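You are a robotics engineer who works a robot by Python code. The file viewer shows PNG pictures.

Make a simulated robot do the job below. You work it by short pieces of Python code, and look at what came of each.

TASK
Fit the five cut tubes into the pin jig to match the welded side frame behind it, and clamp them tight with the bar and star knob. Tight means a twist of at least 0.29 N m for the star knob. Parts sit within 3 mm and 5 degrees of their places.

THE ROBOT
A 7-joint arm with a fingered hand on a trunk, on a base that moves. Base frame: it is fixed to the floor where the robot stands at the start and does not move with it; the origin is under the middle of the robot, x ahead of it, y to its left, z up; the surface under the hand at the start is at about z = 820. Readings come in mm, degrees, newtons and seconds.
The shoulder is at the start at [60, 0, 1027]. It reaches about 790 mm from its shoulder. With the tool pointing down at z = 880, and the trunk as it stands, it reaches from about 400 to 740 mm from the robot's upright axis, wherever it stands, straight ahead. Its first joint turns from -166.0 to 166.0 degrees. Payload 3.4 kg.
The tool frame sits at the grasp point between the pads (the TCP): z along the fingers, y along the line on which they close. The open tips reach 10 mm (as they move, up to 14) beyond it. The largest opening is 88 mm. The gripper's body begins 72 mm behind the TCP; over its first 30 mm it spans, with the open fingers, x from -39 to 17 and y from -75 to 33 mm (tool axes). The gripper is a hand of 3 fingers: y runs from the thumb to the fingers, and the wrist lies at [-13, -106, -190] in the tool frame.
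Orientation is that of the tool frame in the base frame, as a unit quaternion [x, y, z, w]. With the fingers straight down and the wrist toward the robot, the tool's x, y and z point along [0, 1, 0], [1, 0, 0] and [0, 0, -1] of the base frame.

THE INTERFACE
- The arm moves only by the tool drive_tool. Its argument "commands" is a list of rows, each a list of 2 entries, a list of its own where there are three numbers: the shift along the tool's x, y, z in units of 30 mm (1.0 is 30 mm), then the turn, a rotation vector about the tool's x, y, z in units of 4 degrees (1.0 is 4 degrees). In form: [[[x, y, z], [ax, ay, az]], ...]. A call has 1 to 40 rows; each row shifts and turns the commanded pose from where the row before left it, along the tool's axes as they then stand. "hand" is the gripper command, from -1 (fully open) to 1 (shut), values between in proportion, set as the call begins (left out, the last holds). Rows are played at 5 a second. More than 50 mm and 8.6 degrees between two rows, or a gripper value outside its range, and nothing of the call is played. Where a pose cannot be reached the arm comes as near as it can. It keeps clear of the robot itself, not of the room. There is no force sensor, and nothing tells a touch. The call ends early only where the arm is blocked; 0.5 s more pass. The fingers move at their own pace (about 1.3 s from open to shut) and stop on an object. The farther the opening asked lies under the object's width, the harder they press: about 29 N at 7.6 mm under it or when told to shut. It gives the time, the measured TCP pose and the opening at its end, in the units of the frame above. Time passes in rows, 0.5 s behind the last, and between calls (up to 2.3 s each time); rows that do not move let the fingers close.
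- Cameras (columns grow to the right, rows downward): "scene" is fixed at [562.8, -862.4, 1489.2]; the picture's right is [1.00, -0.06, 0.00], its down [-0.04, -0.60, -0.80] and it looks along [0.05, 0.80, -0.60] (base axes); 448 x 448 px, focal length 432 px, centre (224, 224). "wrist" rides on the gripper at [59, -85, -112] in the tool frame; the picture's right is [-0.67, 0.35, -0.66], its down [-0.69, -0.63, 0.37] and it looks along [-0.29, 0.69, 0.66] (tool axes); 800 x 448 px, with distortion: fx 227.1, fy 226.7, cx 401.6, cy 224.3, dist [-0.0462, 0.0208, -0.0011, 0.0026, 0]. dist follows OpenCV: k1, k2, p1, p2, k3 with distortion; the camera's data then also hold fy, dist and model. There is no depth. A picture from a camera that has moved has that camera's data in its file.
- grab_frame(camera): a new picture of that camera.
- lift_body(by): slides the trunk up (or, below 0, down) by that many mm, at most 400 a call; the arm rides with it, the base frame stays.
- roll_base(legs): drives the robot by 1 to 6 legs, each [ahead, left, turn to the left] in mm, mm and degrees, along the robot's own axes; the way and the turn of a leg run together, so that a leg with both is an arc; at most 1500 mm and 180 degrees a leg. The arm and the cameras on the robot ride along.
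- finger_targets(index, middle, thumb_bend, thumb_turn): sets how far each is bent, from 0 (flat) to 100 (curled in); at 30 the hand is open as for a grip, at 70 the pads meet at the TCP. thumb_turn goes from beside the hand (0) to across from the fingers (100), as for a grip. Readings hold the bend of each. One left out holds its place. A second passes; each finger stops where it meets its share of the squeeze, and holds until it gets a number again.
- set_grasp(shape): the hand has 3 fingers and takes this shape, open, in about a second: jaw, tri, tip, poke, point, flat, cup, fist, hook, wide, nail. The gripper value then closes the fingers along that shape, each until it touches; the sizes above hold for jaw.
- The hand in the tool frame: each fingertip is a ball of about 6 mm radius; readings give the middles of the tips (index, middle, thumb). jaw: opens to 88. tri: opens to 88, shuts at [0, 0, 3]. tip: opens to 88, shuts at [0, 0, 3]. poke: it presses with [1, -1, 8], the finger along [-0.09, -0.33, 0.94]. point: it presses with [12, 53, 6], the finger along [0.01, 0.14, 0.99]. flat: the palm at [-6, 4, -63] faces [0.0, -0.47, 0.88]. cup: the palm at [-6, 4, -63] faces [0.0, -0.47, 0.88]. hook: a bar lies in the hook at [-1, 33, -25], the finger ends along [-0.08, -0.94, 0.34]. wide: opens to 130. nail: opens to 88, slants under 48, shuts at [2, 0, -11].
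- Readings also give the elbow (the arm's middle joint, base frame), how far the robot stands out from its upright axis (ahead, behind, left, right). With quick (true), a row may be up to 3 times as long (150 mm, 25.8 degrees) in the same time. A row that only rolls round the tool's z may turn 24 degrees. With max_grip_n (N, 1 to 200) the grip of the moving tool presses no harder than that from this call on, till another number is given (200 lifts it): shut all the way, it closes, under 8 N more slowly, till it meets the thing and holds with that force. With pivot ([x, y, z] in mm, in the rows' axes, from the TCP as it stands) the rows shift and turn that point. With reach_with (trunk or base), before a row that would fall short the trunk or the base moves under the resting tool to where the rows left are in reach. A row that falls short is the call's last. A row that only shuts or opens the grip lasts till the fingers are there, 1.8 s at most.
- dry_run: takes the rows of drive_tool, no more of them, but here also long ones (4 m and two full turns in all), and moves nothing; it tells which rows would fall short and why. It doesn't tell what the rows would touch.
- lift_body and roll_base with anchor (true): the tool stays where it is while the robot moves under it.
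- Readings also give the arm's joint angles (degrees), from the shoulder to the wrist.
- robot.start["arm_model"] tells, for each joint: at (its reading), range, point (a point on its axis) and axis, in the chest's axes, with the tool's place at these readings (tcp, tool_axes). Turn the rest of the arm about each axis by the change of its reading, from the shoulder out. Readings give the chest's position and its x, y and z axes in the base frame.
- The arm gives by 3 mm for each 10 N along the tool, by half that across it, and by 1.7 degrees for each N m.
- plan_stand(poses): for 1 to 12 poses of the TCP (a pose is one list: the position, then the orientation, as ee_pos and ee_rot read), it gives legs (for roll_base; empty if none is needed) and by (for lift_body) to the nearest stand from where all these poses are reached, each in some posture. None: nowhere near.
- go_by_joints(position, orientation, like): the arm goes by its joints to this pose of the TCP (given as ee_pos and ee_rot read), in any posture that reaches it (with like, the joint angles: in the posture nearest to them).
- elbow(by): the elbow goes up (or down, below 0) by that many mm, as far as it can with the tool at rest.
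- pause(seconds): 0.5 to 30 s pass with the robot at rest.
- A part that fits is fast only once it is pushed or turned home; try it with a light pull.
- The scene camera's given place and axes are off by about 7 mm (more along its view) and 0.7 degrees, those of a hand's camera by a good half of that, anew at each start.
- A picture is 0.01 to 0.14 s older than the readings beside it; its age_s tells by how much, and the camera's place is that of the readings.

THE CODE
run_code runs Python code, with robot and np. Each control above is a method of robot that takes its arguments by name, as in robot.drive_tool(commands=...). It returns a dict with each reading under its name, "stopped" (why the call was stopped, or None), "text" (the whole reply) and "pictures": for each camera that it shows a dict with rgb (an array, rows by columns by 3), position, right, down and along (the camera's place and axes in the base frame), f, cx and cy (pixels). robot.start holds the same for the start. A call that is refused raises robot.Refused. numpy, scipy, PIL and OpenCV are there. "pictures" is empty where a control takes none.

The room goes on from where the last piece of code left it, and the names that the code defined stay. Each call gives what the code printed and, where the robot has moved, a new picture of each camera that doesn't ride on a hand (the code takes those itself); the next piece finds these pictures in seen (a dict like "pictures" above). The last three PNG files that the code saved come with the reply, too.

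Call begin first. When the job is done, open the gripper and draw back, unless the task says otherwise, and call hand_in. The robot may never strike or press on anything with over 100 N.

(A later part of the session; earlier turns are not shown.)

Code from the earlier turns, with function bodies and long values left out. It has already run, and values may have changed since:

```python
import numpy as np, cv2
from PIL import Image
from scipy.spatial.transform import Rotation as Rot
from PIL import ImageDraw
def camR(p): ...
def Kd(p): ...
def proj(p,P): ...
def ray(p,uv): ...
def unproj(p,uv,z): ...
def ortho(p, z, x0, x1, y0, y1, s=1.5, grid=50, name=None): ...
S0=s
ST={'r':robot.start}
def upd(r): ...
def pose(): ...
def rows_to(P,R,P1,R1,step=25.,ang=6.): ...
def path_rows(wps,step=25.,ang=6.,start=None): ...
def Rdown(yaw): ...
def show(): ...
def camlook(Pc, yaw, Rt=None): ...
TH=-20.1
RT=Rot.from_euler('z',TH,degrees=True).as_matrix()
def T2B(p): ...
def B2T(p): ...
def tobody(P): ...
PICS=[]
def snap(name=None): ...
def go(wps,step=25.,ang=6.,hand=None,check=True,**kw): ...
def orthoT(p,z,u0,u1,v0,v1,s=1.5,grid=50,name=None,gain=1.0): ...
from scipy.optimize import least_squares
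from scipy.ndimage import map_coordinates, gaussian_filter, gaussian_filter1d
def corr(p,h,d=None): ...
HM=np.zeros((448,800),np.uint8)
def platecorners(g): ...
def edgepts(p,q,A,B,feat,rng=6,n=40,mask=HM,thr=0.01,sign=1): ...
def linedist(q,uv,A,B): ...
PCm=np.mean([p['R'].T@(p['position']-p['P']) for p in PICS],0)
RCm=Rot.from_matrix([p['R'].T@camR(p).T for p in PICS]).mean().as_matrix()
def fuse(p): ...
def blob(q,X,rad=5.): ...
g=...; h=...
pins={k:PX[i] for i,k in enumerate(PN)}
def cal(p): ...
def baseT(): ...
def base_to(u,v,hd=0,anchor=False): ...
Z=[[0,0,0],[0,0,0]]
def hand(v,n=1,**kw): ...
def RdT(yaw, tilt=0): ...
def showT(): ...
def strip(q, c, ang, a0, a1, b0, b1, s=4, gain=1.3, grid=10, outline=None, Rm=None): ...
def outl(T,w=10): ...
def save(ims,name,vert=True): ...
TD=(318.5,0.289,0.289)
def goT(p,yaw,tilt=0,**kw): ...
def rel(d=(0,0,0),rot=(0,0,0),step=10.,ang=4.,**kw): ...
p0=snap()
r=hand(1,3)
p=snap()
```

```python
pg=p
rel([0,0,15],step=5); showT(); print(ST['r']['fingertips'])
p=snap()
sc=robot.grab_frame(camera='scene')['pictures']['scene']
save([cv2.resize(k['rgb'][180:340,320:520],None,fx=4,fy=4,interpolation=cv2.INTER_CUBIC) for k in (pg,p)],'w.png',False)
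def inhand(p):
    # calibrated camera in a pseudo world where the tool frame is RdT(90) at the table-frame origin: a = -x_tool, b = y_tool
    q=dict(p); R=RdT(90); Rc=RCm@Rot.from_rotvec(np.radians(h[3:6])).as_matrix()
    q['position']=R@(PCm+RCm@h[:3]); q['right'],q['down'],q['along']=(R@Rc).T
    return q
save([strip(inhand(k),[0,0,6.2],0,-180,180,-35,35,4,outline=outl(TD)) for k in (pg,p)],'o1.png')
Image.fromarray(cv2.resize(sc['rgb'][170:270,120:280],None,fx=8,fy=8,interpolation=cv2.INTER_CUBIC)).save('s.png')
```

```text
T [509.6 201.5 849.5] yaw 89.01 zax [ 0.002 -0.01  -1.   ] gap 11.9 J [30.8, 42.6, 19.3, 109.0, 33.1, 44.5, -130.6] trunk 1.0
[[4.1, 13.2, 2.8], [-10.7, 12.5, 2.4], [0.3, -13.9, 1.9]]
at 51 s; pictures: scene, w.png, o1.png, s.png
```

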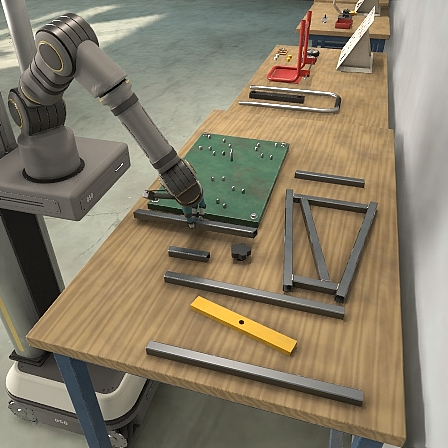

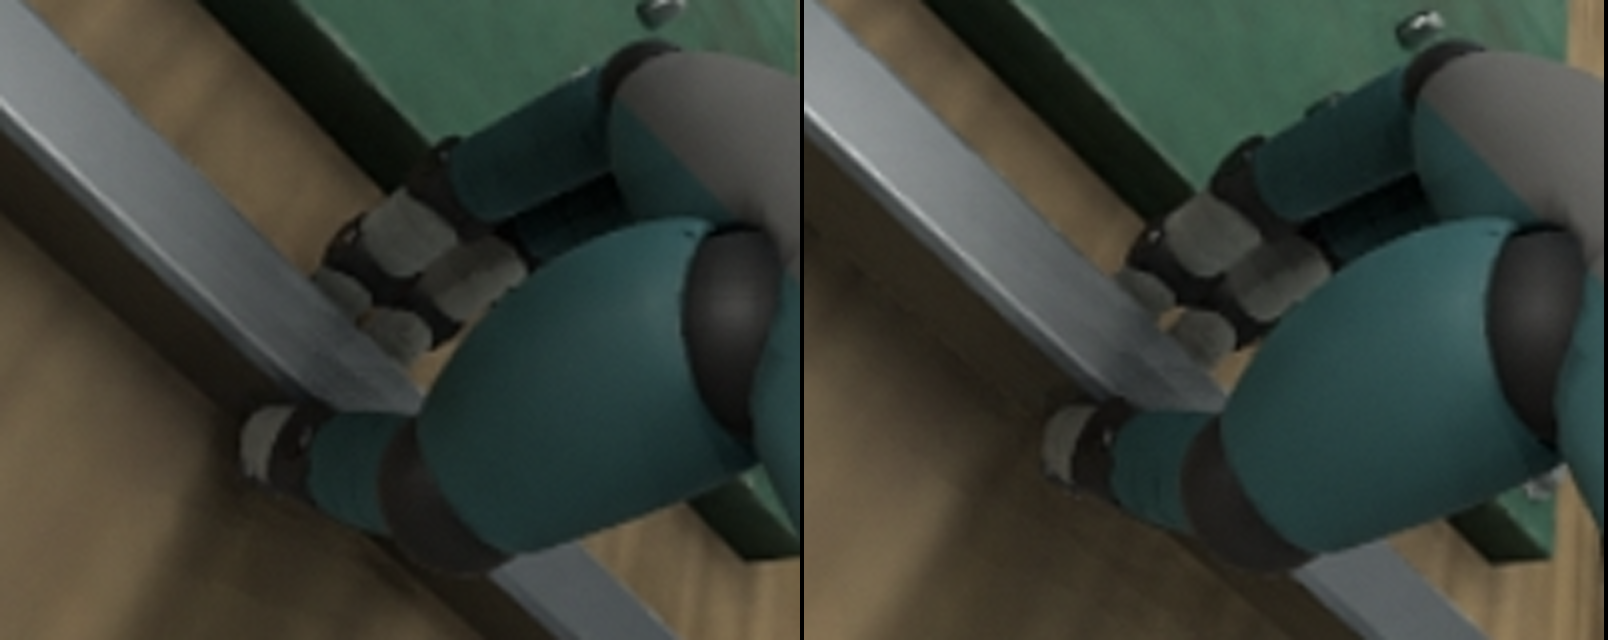

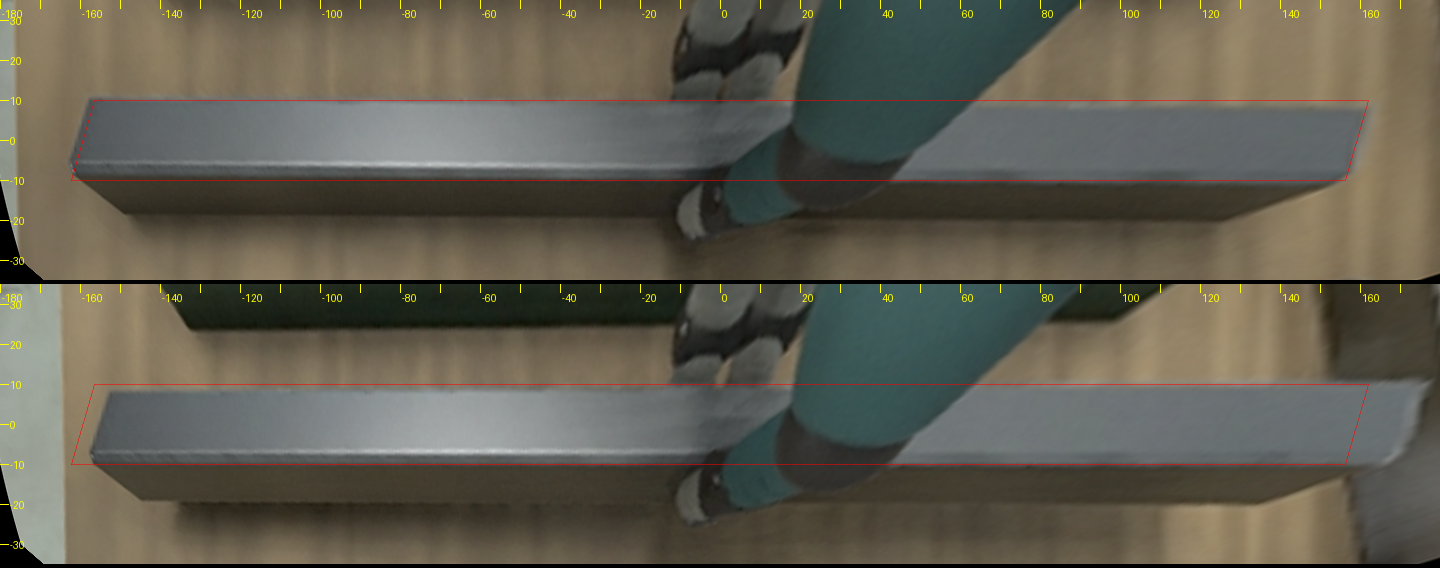

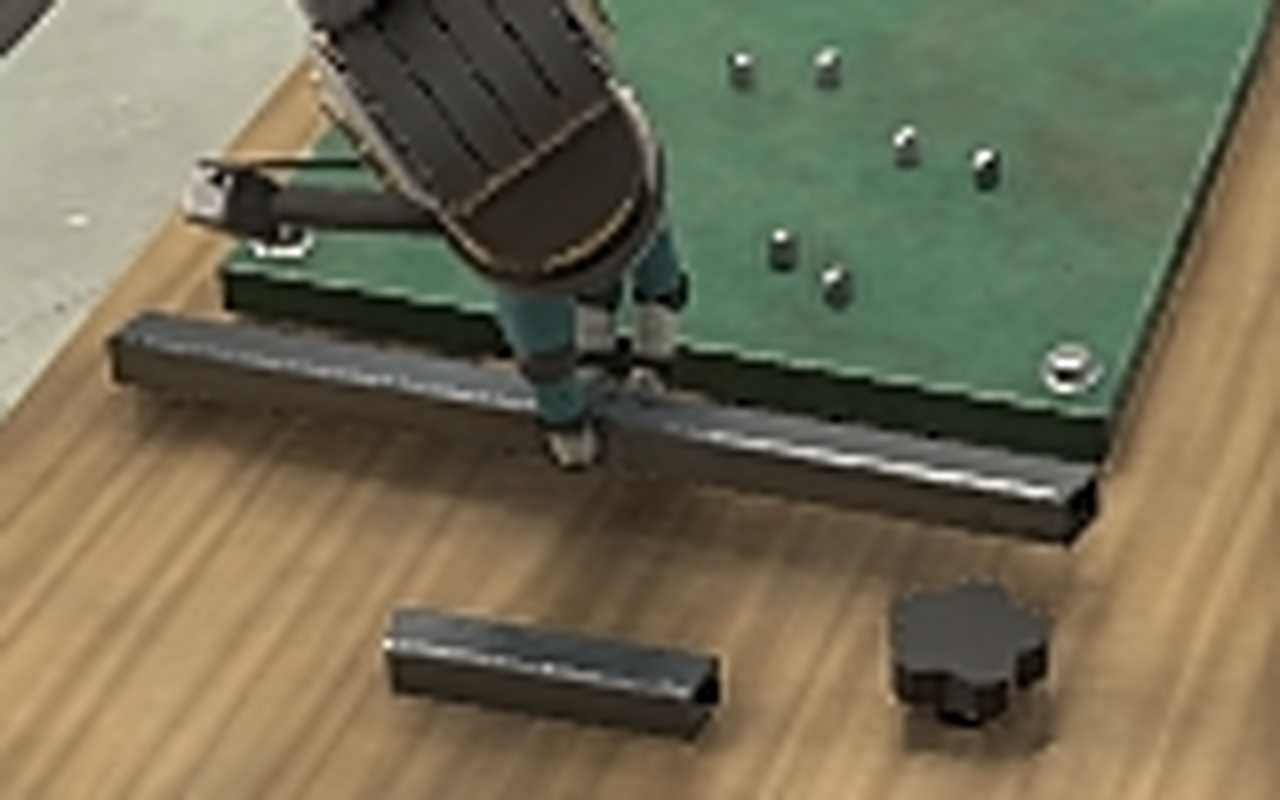

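```python
HMC=np.zeros((448,800),np.uint8)
cv2.fillPoly(HMC,[np.array([(374,292),(382,276),(418,277),(420,272),(395,254),(397,238),(425,208),(470,183),(510,186),(625,250),(650,228),(800,205),(800,448),(585,448),(570,392),(503,312),(470,322),(430,330),(408,322),(380,310)])],1)
def tpose(x):  # x: u,v,z of the centre, yaw,pitch(+a end up),roll
    return np.array(x[:3]),Rot.from_euler('ZYX',[x[3],-x[4],x[5]],degrees=True).as_matrix()
def tube_edges(q,x,T,w=10.,hh=10.,r=2.):
    # silhouette segments (table frame) as seen from q
    L,m0,m1=T; c,R=tpose(x); cam=(B2T(q['position'])-c)@R; segs=[]
    cs=np.array([[sb*(w-r),sz*(hh-r)] for sb in(-1,1) for sz in(-1,1)])
    cand=[]
    ref=-cam[1:]/np.linalg.norm(cam[1:])
    for k in cs:
        d=k-cam[1:]; dn=np.linalg.norm(d); a0=np.arctan2(ref[0]*d[1]-ref[1]*d[0],ref@d); e=np.arcsin(r/dn) if r else 0
        for sg in(-1,1):
            nrm=np.array([-d[1],d[0]])/dn*sg
            cand.append((a0+sg*e,k+nrm*r))
    cand.sort(key=lambda t:t[0])
    for _,k in(cand[0],cand[-1]):
        segs.append(('long',[-L/2+m0*k[0],k[0],k[1]],[L/2+m1*k[0],k[0],k[1]]))
    for sg,m in((-1,m0),(1,m1)):
        segs.append(('end',[sg*L/2-m*(w-r),-(w-r),hh],[sg*L/2+m*(w-r),(w-r),hh]))
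        if abs(cam[1])>w+15:
            b=np.sign(cam[1])*w
            segs.append(('side',[sg*L/2+m*b,b,-(hh-r)],[sg*L/2+m*b,b,hh-r]))
    return [(k,T2B(c+R@np.array(A)),T2B(c+R@np.array(B))) for k,A,B in segs]
def cedge(img,q,A,B,n,rng,mask,lo=.05,hi=.95,thr=4.,half=2):
    out=[]
    for t in np.linspace(lo,hi,n):
        X=A+(B-A)*t; uv=proj(q,[X,X+(B-A)*0.002])
        if not(6<uv[0,0]<794 and 6<uv[0,1]<442): continue
        if mask is not None and mask[int(uv[0,1]),int(uv[0,0])]: continue
        d=uv[1]-uv[0]; d/=np.linalg.norm(d); nn=np.array([-d[1],d[0]])
        s=np.arange(-rng-1,rng+1.01,.2)
        pts=(uv[0]+d*np.arange(-half,half+1)[:,None,None]+s[None,:,None]*nn).astype(np.float32)
        pr=cv2.remap(img,pts[...,0],pts[...,1],cv2.INTER_CUBIC).mean(0)
        gr=np.linalg.norm(gaussian_filter1d(pr,2.5,axis=0,order=1)*5,axis=1)
        i=np.argmax(gr*np.exp(-.5*(s/(1.2*rng))**2))
        while 0<i<len(s)-1 and max(gr[i-1],gr[i+1])>gr[i]: i+=1 if gr[i+1]>gr[i-1] else -1
        if gr[i]<thr or i in(0,len(s)-1): continue
        de=0.5*(gr[i-1]-gr[i+1])/(gr[i-1]-2*gr[i]+gr[i+1]-1e-9)
        out.append(uv[0]+(s[i]+de*.2)*nn)
    return np.array(out).reshape(-1,2)
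def feat(p):
    f=p['rgb'].astype(np.float32); m=f.mean(2,keepdims=True)
    return np.ascontiguousarray(0.7*m+1.6*(f-m))
def fit_tube(q,x0,T,sig,mask=HMC,rngs=(6,3,2),fitL=False,w=10.,hh=10.,r=2.,verbose=True):
    img=feat(q); x0=np.array(x0,float); x=np.r_[x0,T[0]]; sig=np.r_[sig,3 if fitL else .01]
    for rng in rngs:
        segs=tube_edges(q,x,(x[6],T[1],T[2]),w,hh,r)
        ob=[cedge(img,q,A,B,40 if k=='long' else 7,rng,mask,*((.03,.97) if k=='long' else (.1,.9)),half=2 if k=='long' else 1) for k,A,B in segs]
        rays=[ray(q,o) if len(o) else np.zeros((0,3)) for o in ob]
        def res(x):
            o=[]
            for (k,A,B),v in zip(tube_edges(q,x,(x[6],T[1],T[2]),w,hh,r),rays):
                nn=np.cross(A-q['position'],B-q['position']); o.append(v@nn/np.linalg.norm(nn)*227/(0.5 if k=='long' else 0.35))
            return np.concatenate(o)
        def res2(x):
            e=res(x); e=np.sign(e)*np.sqrt(np.log1p(e*e))
            return np.r_[e,(x-np.r_[x0,T[0]])/sig]
        x=least_squares(lambda x:np.r_[res(x),(x-np.r_[x0,T[0]])/sig],x,loss='soft_l1',x_scale=1.).x if rng==rngs[0] else x
        x=least_squares(res2,x).x
    if verbose: print('tube',x.round(2).tolist(),'n',[len(o) for o in ob],'med',np.median(np.abs(res(x))).round(2))
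    ST['dbg']=(q,tube_edges(q,x,(x[6],T[1],T[2]),w,hh,r),ob)
    return x[:6] if not fitL else x
def dbg(name=None,box=(100,0,580,448),s=3):
    q,segs,ob=ST['dbg']; x0,y0,x1,y1=box
    im=cv2.resize((255*(q['rgb'][y0:y1,x0:x1]/255.)**.75).astype(np.uint8),None,fx=s,fy=s,interpolation=cv2.INTER_CUBIC)
    for k,A,B in segs:
        uv=(proj(q,A+(B-A)*np.linspace(0,1,20)[:,None])-[x0,y0]+.5)*s-.5
        cv2.polylines(im,[np.round(uv*16).astype(np.int32)],False,(255,0,0),1,cv2.LINE_AA,4)
    for o in ob:
        for u in o: cv2.circle(im,tuple(np.round(((u-[x0,y0]+.5)*s-.5)*16).astype(int)),20,(0,255,255),-1,cv2.LINE_AA,4)
    if name: Image.fromarray(im).save(name)
    return im
xg=fit_tube(inhand(pg),[0,0,-3.8,0,0,0],TD,[3,3,.3,2,.2,.3],fitL=True)
x1=fit_tube(inhand(p),[0,0,-3.8,0,2,0],(xg[6],.289,.289),[3,3,2,2,3,2])
dbg('o1.png')
upd(robot.pause(seconds=3)); p=snap()
x1=fit_tube(inhand(p),x1,(xg[6],.289,.289),[3,3,2,2,3,2])
```

```text
tube [-0.45, 1.71, -4.33, -0.53, 0.14, 0.13, 321.52] n [33, 29, 7, 7, 7, 7] med 0.49
tube [-1.73, 1.73, -4.66, -1.87, 2.79, 0.23, 321.52] n [27, 29, 7, 7, 7, 7] med 0.5
tube [3.68, 0.51, -3.35, -0.03, 2.93, 0.05, 321.52] n [25, 29, 1, 2, 7, 0] med 0.59
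at 54 s; pictures: scene, o1.png
```

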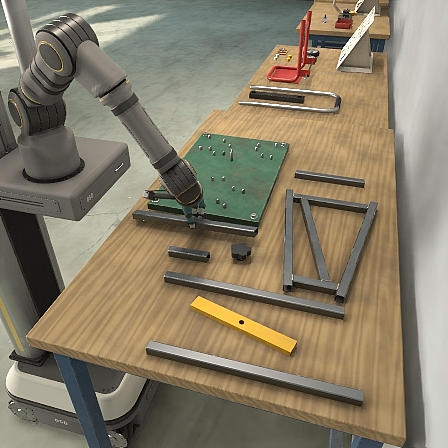

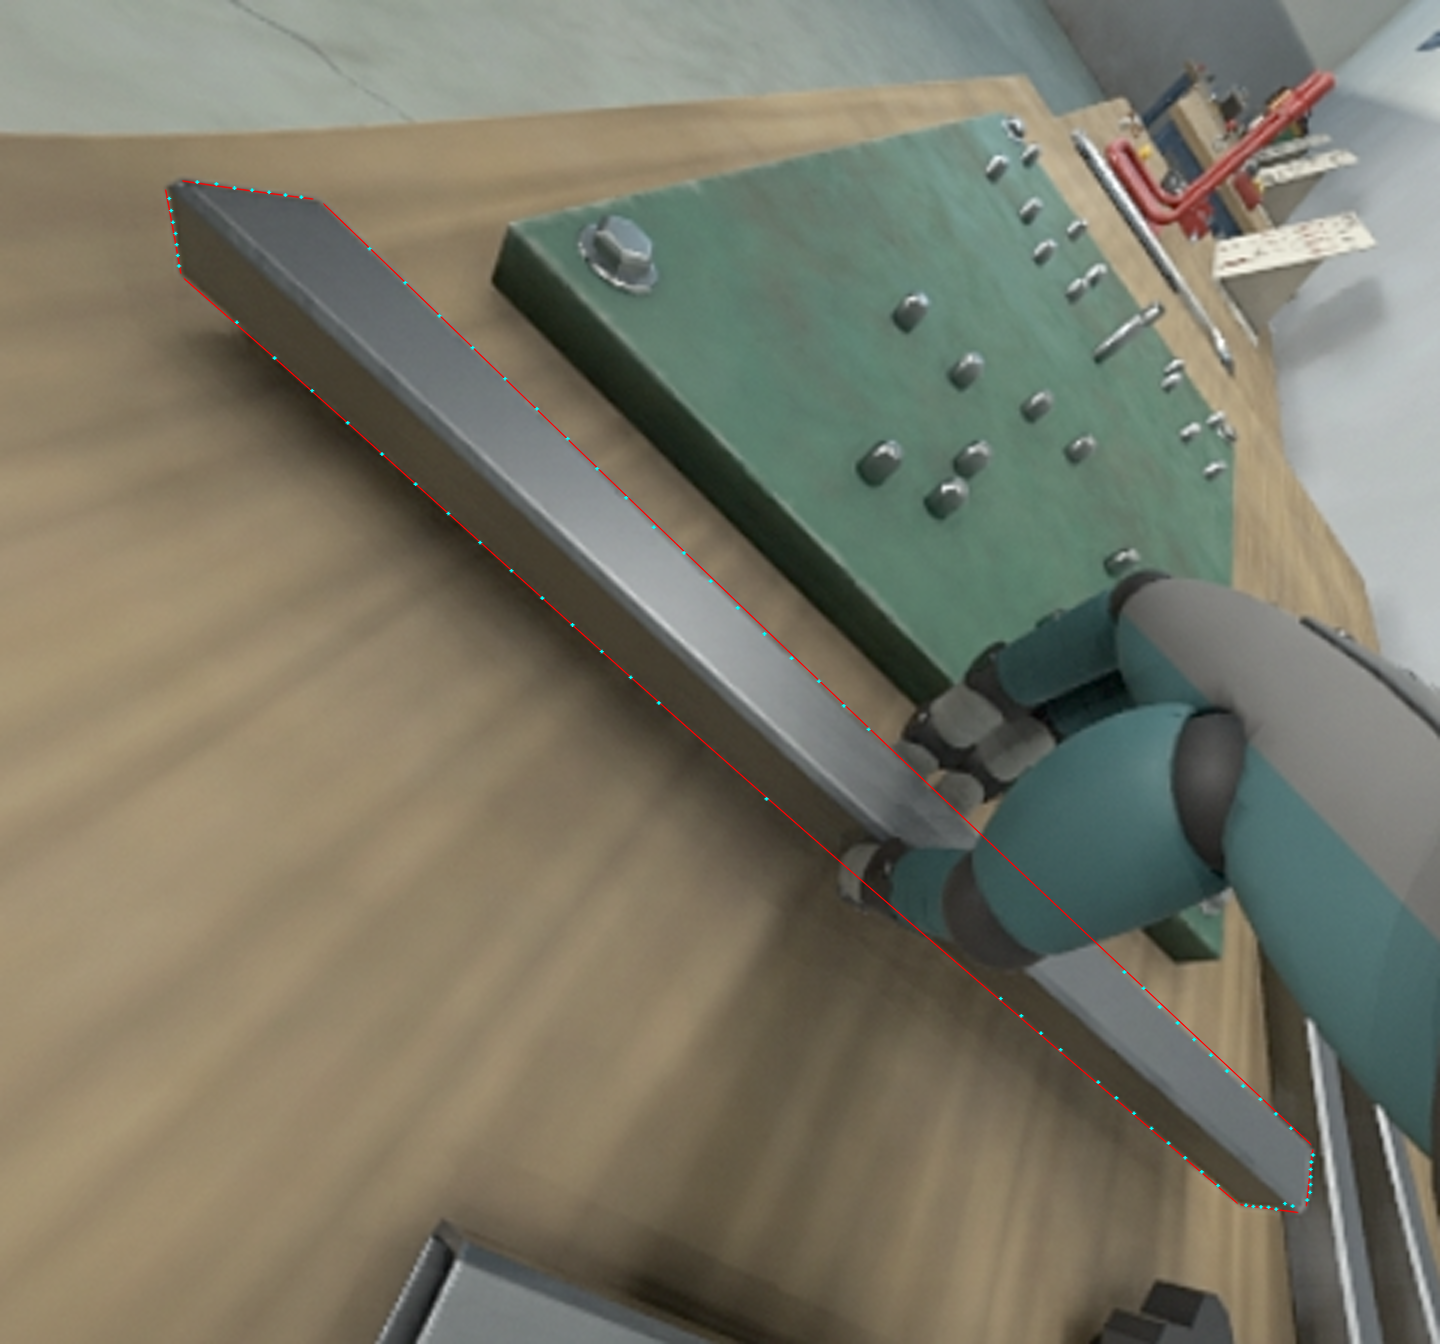

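```python
save([strip(inhand(k),[0,0,6.2],0,-190,210,-35,35,3.5,outline=outl(TD)) for k in (pg,PICS[-2],p)],'o1.png')
for pit in (4,5,6):
    x1=fit_tube(inhand(p),[-1,1.7,-4.5,-2.5,pit,0],(321.5,.289,.289),[2,2,1,2,3,2])
dbg('o2.png',s=2)
print(ST['r']['fingertips'],ST['r']['finger_gap'])
```

```text
tube [3.12, 1.74, -4.73, -0.34, 3.93, 1.0, 321.5] n [24, 29, 1, 1, 7, 1] med 0.74
tube [3.46, 1.88, -4.84, -0.34, 3.95, 0.9, 321.5] n [24, 29, 1, 1, 7, 1] med 0.78
tube [3.5, 1.86, -4.82, -0.38, 4.03, 1.1, 321.5] n [24, 29, 1, 1, 7, 1] med 0.68
[[4.1, 13.2, 2.8], [-9.6, 12.6, 2.6], [-1.7, -12.6, 2.4]] 11.5
at 54 s; pictures: o1.png, o2.png
```

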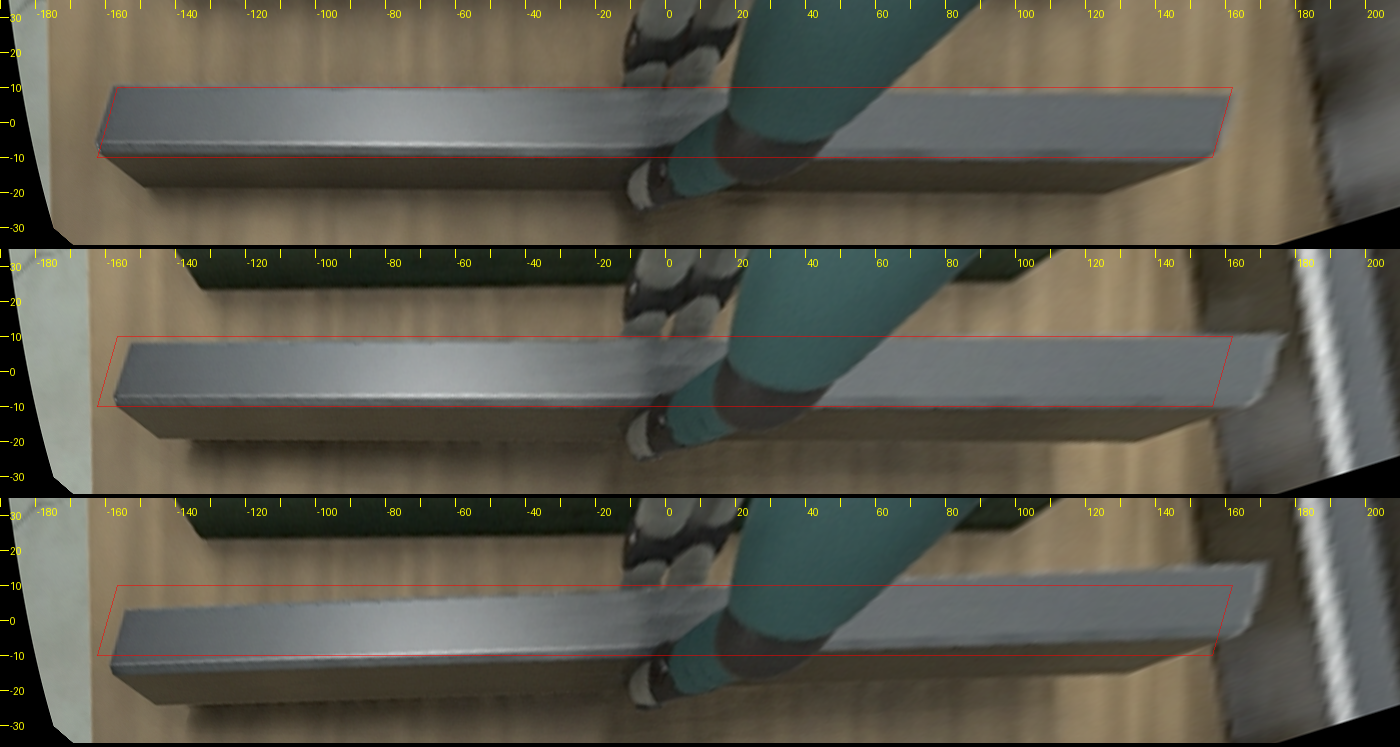

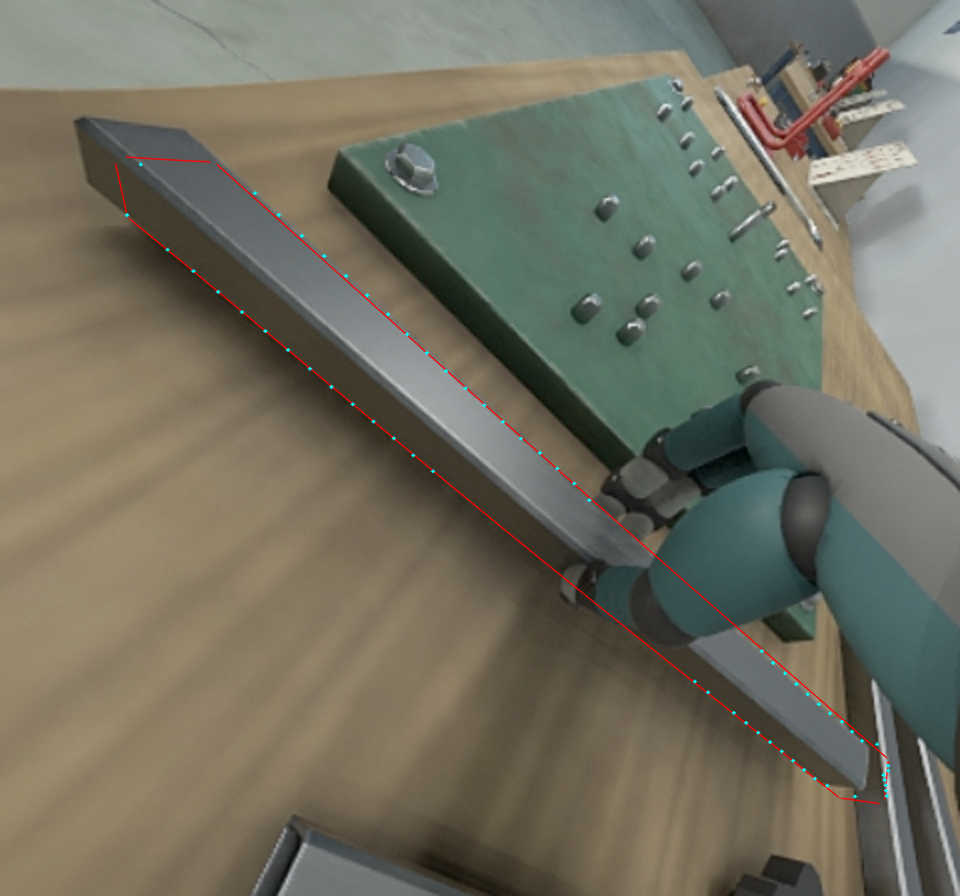

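```python
def coarse(q,x0,T,dy=4,dp=4,mask=HMC,w=10.,hh=10.,r=2.,da=(0,),db=(0,)):
    f=cv2.GaussianBlur(feat(q),(0,0),1.5); gx=cv2.Sobel(f,cv2.CV_32F,1,0)/8; gy=cv2.Sobel(f,cv2.CV_32F,0,1)/8
    best=(-1,None)
    for a in da:
     for b in db:
      for y in np.arange(-dy,dy+.01,.5):
        for pt in np.arange(-dp,dp+.01,.5):
            c,R=tpose(x0); x=np.array(x0,float)+np.r_[R@[a,b,0],y,pt,0]; sc=0
            for k,A,B in tube_edges(q,x,T,w,hh,r):
                uv=proj(q,A+(B-A)*np.linspace(.03,.97,24 if k=='long' else 6)[:,None]); d=np.gradient(uv,axis=0); d/=np.linalg.norm(d,axis=1,keepdims=True)+1e-9
                ij=np.round(uv).astype(int); ok=(ij[:,0]>=0)&(ij[:,0]<800)&(ij[:,1]>=0)&(ij[:,1]<448); ij=ij[ok]; d=d[ok]
                gg=np.linalg.norm(-gx[ij[:,1],ij[:,0]]*d[:,1:2]+gy[ij[:,1],ij[:,0]]*d[:,:1],axis=1)
                sc+=(np.minimum(gg,6)*(1-mask[ij[:,1],ij[:,0]])).sum()
            if sc>best[0]: best=(sc,x)
    return best[1]
def held(p,x0,T,**kw):
    q=inhand(p); x=coarse(q,x0,T,3,3,**kw); x[4]=x[4]
    return fit_tube(q,x,T,[1.5,1,1,2,2,2],rngs=(4,2.5,2),**kw)
TD=(321.5,.289,.289)
x1=held(p,[-.5,1.5,-4.3,0,1,0],TD)
for i in range(3):
    upd(robot.pause(seconds=2)); p=snap(); x1=held(p,[-.5,1.5,-4.3,0,1,0],TD); print(ST['r']['fingertips'])
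dbg('o2.png',s=2)
```

```text
tube [-1.3, 1.58, -4.68, 0.7, 2.05, 0.03, 321.5] n [24, 28, 7, 7, 7, 7] med 0.35
tube [-1.21, 1.56, -4.67, 0.47, 2.0, -0.09, 321.5] n [25, 28, 7, 7, 7, 7] med 0.46
[[4.1, 13.2, 2.8], [-9.6, 12.6, 2.6], [-1.7, -12.6, 2.4]]
tube [-2.15, 1.63, -4.75, -1.93, 2.03, 0.49, 321.5] n [24, 29, 7, 7, 7, 7] med 0.51
[[4.1, 13.2, 2.8], [-8.8, 12.7, 2.9], [0.6, -13.4, 2.1]]
tube [-1.63, 1.57, -4.71, -0.39, 2.06, -0.03, 321.5] n [25, 28, 7, 7, 7, 7] med 0.39
[[4.1, 13.2, 2.8], [-10.7, 13.2, 2.7], [-0.3, -13.3, 1.8]]
at 60 s; pictures: scene, o2.png
```

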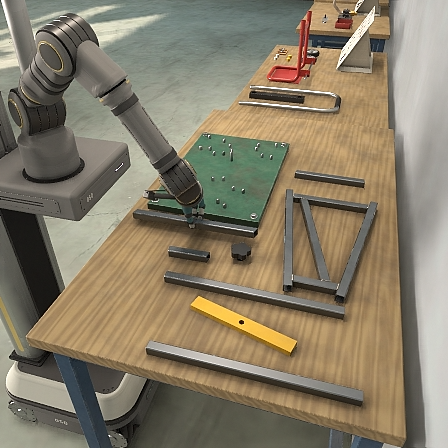

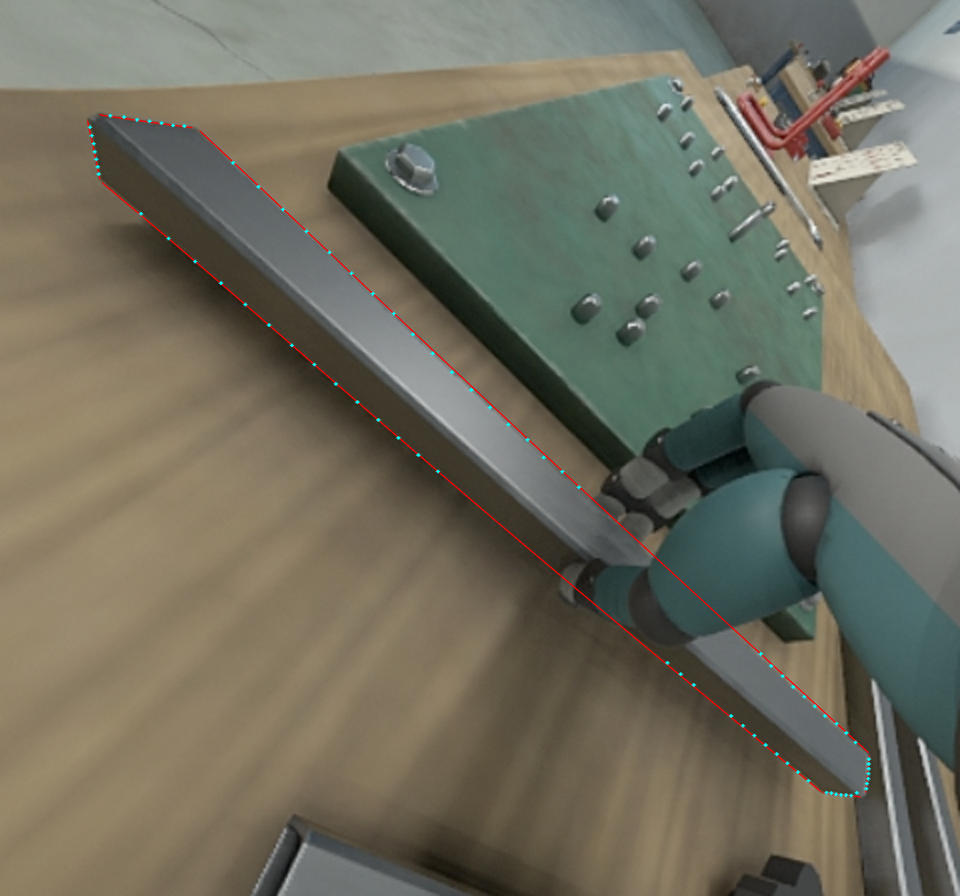

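```python
def series(n,x0,T,**kw):
    ps=[]
    for i in range(n):
        r=robot.grab_frame(camera='wrist'); p=dict(r['pictures']['wrist']); p['P'],p['R']=pose(); p['t']=r.get('clock'); ps.append(p)
    X=[]
    for p in ps:
        q=inhand(p); x=coarse(q,x0,T,3,0.5,**kw); X.append(fit_tube(q,x,T,[1.5,1,1,2,2,2],rngs=(4,2),verbose=False,**kw))
    print(np.round([x[3] for x in X],2),np.round([x[4] for x in X],2),[p['t'] for p in ps])
    return np.array(X),ps
X,ps=series(10,[-1.5,1.5,-4.7,-.5,2,0],TD)
```

```text
[-0.46 -0.47 -0.45 -0.45 -0.46 -0.47 -0.45 -0.45 -0.45 -0.46] [2.17 2.19 2.16 2.16 2.18 2.18 2.16 2.15 2.16 2.17] [None, None, None, None, None, None, None, None, None, None]
at 60 s; pictures: none, as the robot has not moved
```

```python
def series(n,x0,T,dt=.5,**kw):
    ps=[]
    for i in range(n):
        upd(robot.pause(seconds=dt)); p=snap(); p['t']=ST['r']['clock']; ps.append(p)
    X=[]
    for p in ps:
        q=inhand(p); x=coarse(q,x0,T,3,0.5,**kw); X.append(fit_tube(q,x,T,[1.5,1,1,2,2,2],rngs=(4,2),verbose=False,**kw))
    print(np.round([x[3] for x in X],2),np.round([x[4] for x in X],2),[p['t'] for p in ps])
    return np.array(X),ps
X,ps=series(10,[-1.5,1.5,-4.7,-.5,2,0],TD)
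```

```text
[-0.57 -0.55 -0.58 -0.56 -0.57 -0.56 -0.55 -0.57 -0.56 -0.55] [2.16 2.15 2.19 2.18 2.18 2.17 2.17 2.19 2.17 2.17] [60.7, 61.2, 61.7, 62.2, 62.7, 63.2, 63.7, 64.2, 64.8, 65.3]
at 65 s; pictures: scene
```

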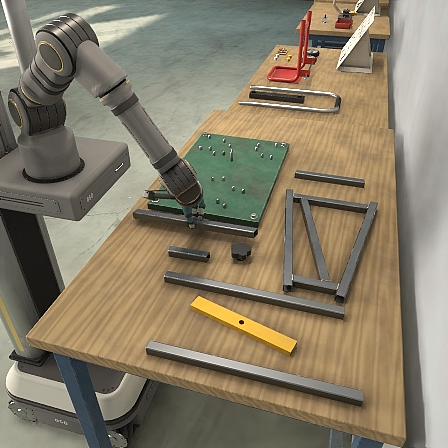

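```python
print('L from above'); 
for k in (9,10):
    fit_tube(cal(PICS[k]),[507.5,201.3,830,-.8,0,0],(319,.289,.289),[3,3,.05,2,.02,.02],mask=HM,fitL=True,rngs=(3,2,2))
rel([0,0,85],step=12); showT()
base_to(20,470)
goT([490,500,930],16,step=12,ang=3); showT()
upd(robot.pause(seconds=6))
p=snap('w.png'); x1=held(p,[-1.5,1.5,-4.7,-.5,2,0],TD)
```

```text
L from above
tube [506.82, 202.11, 830.0, -0.78, -0.0, 0.0, 318.84] n [40, 40, 7, 7, 7, 7] med 0.45
tube [508.73, 202.81, 829.99, -0.86, 0.0, 0.0, 318.63] n [31, 31, 7, 7, 7, 7] med 0.32
T [509.7 201.7 934.9] yaw 89.01 zax [ 0.002 -0.01  -1.   ] gap 11.5 J [31.8, 28.5, 20.7, 111.1, 32.6, 54.5, -123.5] trunk 1.0
base [1.85e+01 4.72e+02 2.00e-01]
T [490.  499.8 929.2] yaw 16.05 zax [ 0.001 -0.003 -1.   ] gap 11.2 J [32.4, 19.3, 30.7, 128.9, 97.6, 3.2, -118.5] trunk 1.0
tube [-1.78, 1.16, -5.0, -0.16, 2.58, 1.42, 321.5] n [33, 29, 7, 7, 7, 7] med 0.4
at 81 s; pictures: scene, w.png
```

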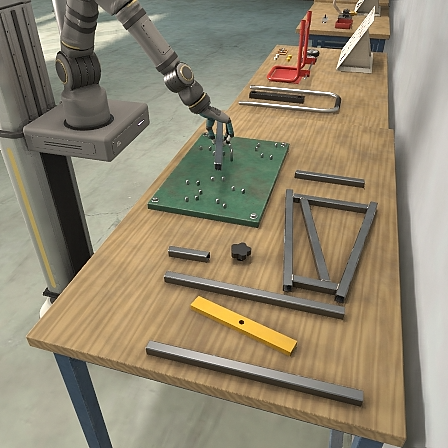

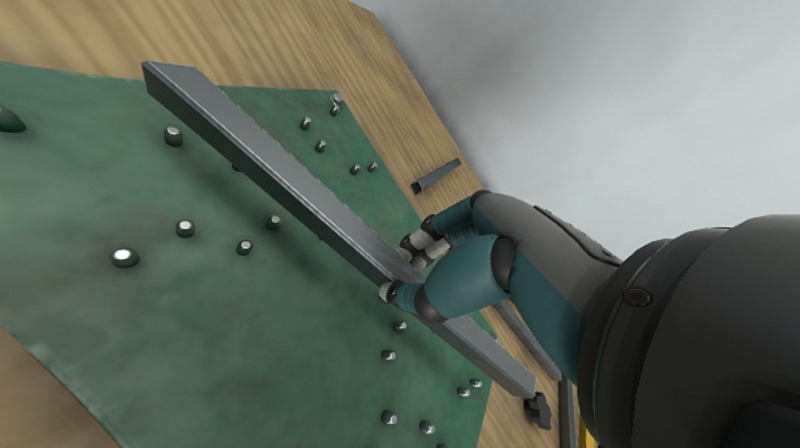

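```python
TD=(318.7,.289,.289)
upd(robot.lift_body(by=-120,anchor=True)); showT()
upd(robot.pause(seconds=5))
p=snap()
from scipy.spatial import ConvexHull
PS=np.array([4.6,9.,3.,13.])  # radius, straight height, top radius, height
ZP=837.93
def pin_outline(q,c,ps,n=20):
    # outline points (3D, base frame) of a chamfered pin
    t=np.linspace(0,2*np.pi,48,endpoint=False); e=np.c_[np.cos(t),np.sin(t)]
    prm=[(0,0),(0,1),(2,3)]
    X=np.vstack([np.c_[c+e*ps[0],np.full(48,ZP)],np.c_[c+e*ps[0],np.full(48,ZP+ps[1])],np.c_[c+e*ps[2],np.full(48,ZP+ps[3])]])
    uv=proj(q,T2B(X))
    if uv.min()<4 or uv[:,0].max()>796 or uv[:,1].max()>444: return None
    hv=ConvexHull(uv).vertices; hv=np.r_[hv,hv[0]]
    d=np.r_[0,np.cumsum(np.linalg.norm(np.diff(uv[hv],axis=0),axis=1))]
    s=np.linspace(0,d[-1],n,endpoint=False); k=np.clip(np.searchsorted(d,s,side='right')-1,0,len(hv)-2); f=(s-d[k])/(d[k+1]-d[k])
    tg=uv[hv[k+1]]-uv[hv[k]]; tg/=np.linalg.norm(tg,axis=1,keepdims=True)
    return hv[k],hv[k+1],f,np.c_[tg[:,1],-tg[:,0]],d[-1]
def pin_pts(c,ps,o):
    t=np.linspace(0,2*np.pi,48,endpoint=False); e=np.c_[np.cos(t),np.sin(t)]
    X=np.vstack([np.c_[c+e*ps[0],np.full(48,ZP)],np.c_[c+e*ps[0],np.full(48,ZP+ps[1])],np.c_[c+e*ps[2],np.full(48,ZP+ps[3])]])
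    return T2B(X[o[0]]*(1-o[2][:,None])+X[o[1]]*o[2][:,None])
def nedge(img,uv,nn,rng,thr=3.):
    s=np.arange(-rng-.6,rng+.61,.2); pts=(uv[:,None]+s[None,:,None]*nn[:,None]).astype(np.float32)
    pr=cv2.remap(img,pts[...,0],pts[...,1],cv2.INTER_CUBIC)
    gr=np.linalg.norm(gaussian_filter1d(pr,2.,axis=1,order=1)*5,axis=2)
    i=np.argmax(gr*np.exp(-.5*(s/(1.0*rng))**2),1)
    for _ in range(4):
        i=np.clip(i,1,len(s)-2); a=np.arange(len(i)); i=i+(gr[a,i+1]>gr[a,i])*1-((gr[a,i-1]>gr[a,i])&(gr[a,i+1]<=gr[a,i]))*1
    ok=(i>0)&(i<len(s)-1); i=np.clip(i,1,len(s)-2); ok&=gr[a,i]>thr
    return uv+s[i][:,None]*nn,ok
def jigfeat(p):
    f=p['rgb'].astype(np.float32); return np.ascontiguousarray(np.stack([2.2*(f[...,1]-f[...,0]),0.35*f[...,1],0*f[...,1]],2))
def tubemask(q,x,T,w=10.,hh=10.,grow=4):
    c,R=tpose(x); m=np.zeros((448,800),np.uint8); a=np.linspace(-T[0]/2-3,T[0]/2+3,30)
    for a0,a1 in zip(a[:-1],a[1:]):
        uv=proj(q,T2B([c+R@[aa,b,z] for aa in(a0,a1) for b in(-w,w) for z in(-hh,hh)]))
        if uv.min()>-2000: cv2.fillConvexPoly(m,cv2.convexHull(uv.astype(np.int32)),1)
    return cv2.dilate(m,np.ones((2*grow+1,2*grow+1),np.uint8))
def dcam(q,d):
    q=dict(q); Rc=Rot.from_rotvec(np.radians(T2B(d[3:6]))).as_matrix()@camR(q).T
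    q['position']=q['position']+T2B(d[:3]); q['right'],q['down'],q['along']=Rc.T; return q
def locate(p,mask,d0=None,rngs=(8,4,2.5,2),fitshape=False,verbose=True,sig=(3,3,1,.2,.2,.4)):
    q0=cal(p); d=np.zeros(6) if d0 is None else np.array(d0,float); dp=d.copy(); C=platecorners(g); img=jigfeat(p); ps=PS.copy()
    f=p['rgb'].astype(float); fe=(f[...,0]-f[...,1])/60
    for rng in rngs:
        q=dcam(q0,d); eo=[];po=[]
        for e in range(4):
            A,B=C[e],C[(e+1)%4]; inward=np.cross([0,0,1],B-A); inward/=np.linalg.norm(inward)
            if (q['position']-A)@inward<3: continue
            uv=edgepts(p,q,A,B,fe,rng,n=30,mask=mask,sign=0,thr=0.05)
            if len(uv)>2: eo.append((e,uv))
        if rng<=4:
          for k,c in pins.items():
            o=pin_outline(q,c,ps)
            if o is None or o[4]<26: continue
            uv=proj(q,pin_pts(c,ps,o)); ij=uv.round().astype(int); free=mask[ij[:,1],ij[:,0]]==0
            if free.mean()<.6: continue
            e,ok=nedge(img,uv,o[3],rng); po.append((k,o,e,ok&free))
        def res(x):
            q=dcam(q0,x[:6]); s=x[6:] if fitshape else ps
            r=[linedist(q,uv,C[e],C[(e+1)%4])/0.7 for e,uv in eo]
            r+=[(((proj(q,pin_pts(pins[k],s,o))-e)*o[3]).sum(1)/0.7)[ok] for k,o,e,ok in po]
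            r=np.concatenate(r+[np.zeros(1)]); ST['med']=np.median(np.abs(r))*.7
            r=np.sign(r)*np.sqrt(np.log1p(r*r)) if rng<=4 else np.sign(r)*np.sqrt(2*(np.sqrt(1+r*r)-1))
            return np.r_[r,(x[:6]-dp)/sig,(x[6:]-PS)/1.]
        so=least_squares(res,np.r_[d,ps]); d=so.x[:6]
        if fitshape: ps=so.x[6:]
    if verbose: print('jig d',d.round(2),'edges',[(e,len(u)) for e,u in eo],'pins',[k for k,*_ in po],'med %.2f'%ST['med'],ps.round(2) if fitshape else '')
    ST['jd']=(eo,po,ps)
    return dcam(q0,d),d
def jigdbg(q,name=None,box=(0,0,600,448),s=2.6,tubes=()):
    eo,po,ps=ST['jd']; x0,y0,x1,y1=box
    im=cv2.resize((255*(q['rgb'][y0:y1,x0:x1]/255.)**.75).astype(np.uint8),None,fx=s,fy=s,interpolation=cv2.INTER_CUBIC)
    tr=lambda uv:np.round(((uv-[x0,y0]+.5)*s-.5)*16).astype(np.int32)
    C=platecorners(g)
    def line(A,B,col):
        uv=proj(q,A+(B-A)*np.linspace(0,1,40)[:,None]); uv=uv[(np.abs(uv)<1200).all(1)]
        cv2.polylines(im,[tr(uv)],False,col,1,cv2.LINE_AA,4)
    for e in range(4): line(C[e],C[(e+1)%4],(255,0,0))
    for k,c in pins.items():
        o=pin_outline(q,c,ps)
        if o is not None: cv2.polylines(im,[tr(proj(q,pin_pts(c,ps,o)))],True,(255,60,60),1,cv2.LINE_AA,4)
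    for x,T in tubes:
        for k,A,B in tube_edges(q,x,T): line(A,B,(255,255,0))
    if name: Image.fromarray(im).save(name)
    return im
x1=held(p,[-1.5,1.,-4,-.5,2.5,0],TD)
m=HMC|tubemask(inhand(p),x1,TD)
q,d=locate(p,m,fitshape=True); jigdbg(q,'o1.png')
for k in (4,6,7): locate(PICS[k],HM,fitshape=True)
```

```text
T [488.  497.8 929.4] yaw 15.80 zax [ 0.002 -0.005 -1.   ] gap 11.3 J [6.0, -0.6, 2.9, 123.5, 27.6, 23.9, -40.5] trunk 121.0
tube [-3.07, 0.03, -4.23, 0.46, 1.69, 1.85, 318.7] n [32, 28, 7, 7, 7, 7] med 0.32
jig d [-0.23  0.04 -0.99  0.11 -0.06 -0.19] edges [(0, 7), (1, 16), (2, 18), (3, 4)] pins ['nA1', 'nA2', 'nB2', 'fA1', 'fA2', 'fS1', 'fS2', 'L1', 'L2', 'L3', 'S1', 'S3', 'D1', 'D2', 'D3', 'D4'] med 0.28 [ 4.68  8.48  2.78 13.61]
jig d [ 0.31  0.52 -0.16  0.01  0.09 -0.1 ] edges [(0, 18), (1, 19), (2, 28), (3, 9)] pins ['nA1', 'nA2', 'nB1', 'nB2', 'nS1', 'nS2', 'fS1', 'L1', 'L2', 'L3', 'L4', 'S1', 'S2', 'D1', 'D2'] med 0.37 [ 4.16  7.33  3.01 13.91]
jig d [-0.11  0.77 -0.12 -0.03  0.14 -0.1 ] edges [(0, 14), (1, 6), (2, 30), (3, 29)] pins ['nB1', 'nB2', 'nS2', 'fB1', 'fS2', 'S1', 'S2', 'S3', 'D3', 'D4'] med 0.28 [ 3.79  9.1   3.67 13.64]
jig d [ 0.35 -0.2  -0.17  0.1   0.09  0.09] edges [(0, 8), (1, 22), (2, 18), (3, 14)] pins ['nA2', 'nB1', 'fA1', 'fA2', 'fS1', 'L1', 'L2', 'L3', 'L4', 'D1', 'D2', 'D3'] med 0.29 [ 4.46  7.1   2.87 14.2 ]
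at 90 s; pictures: scene, o1.png
```

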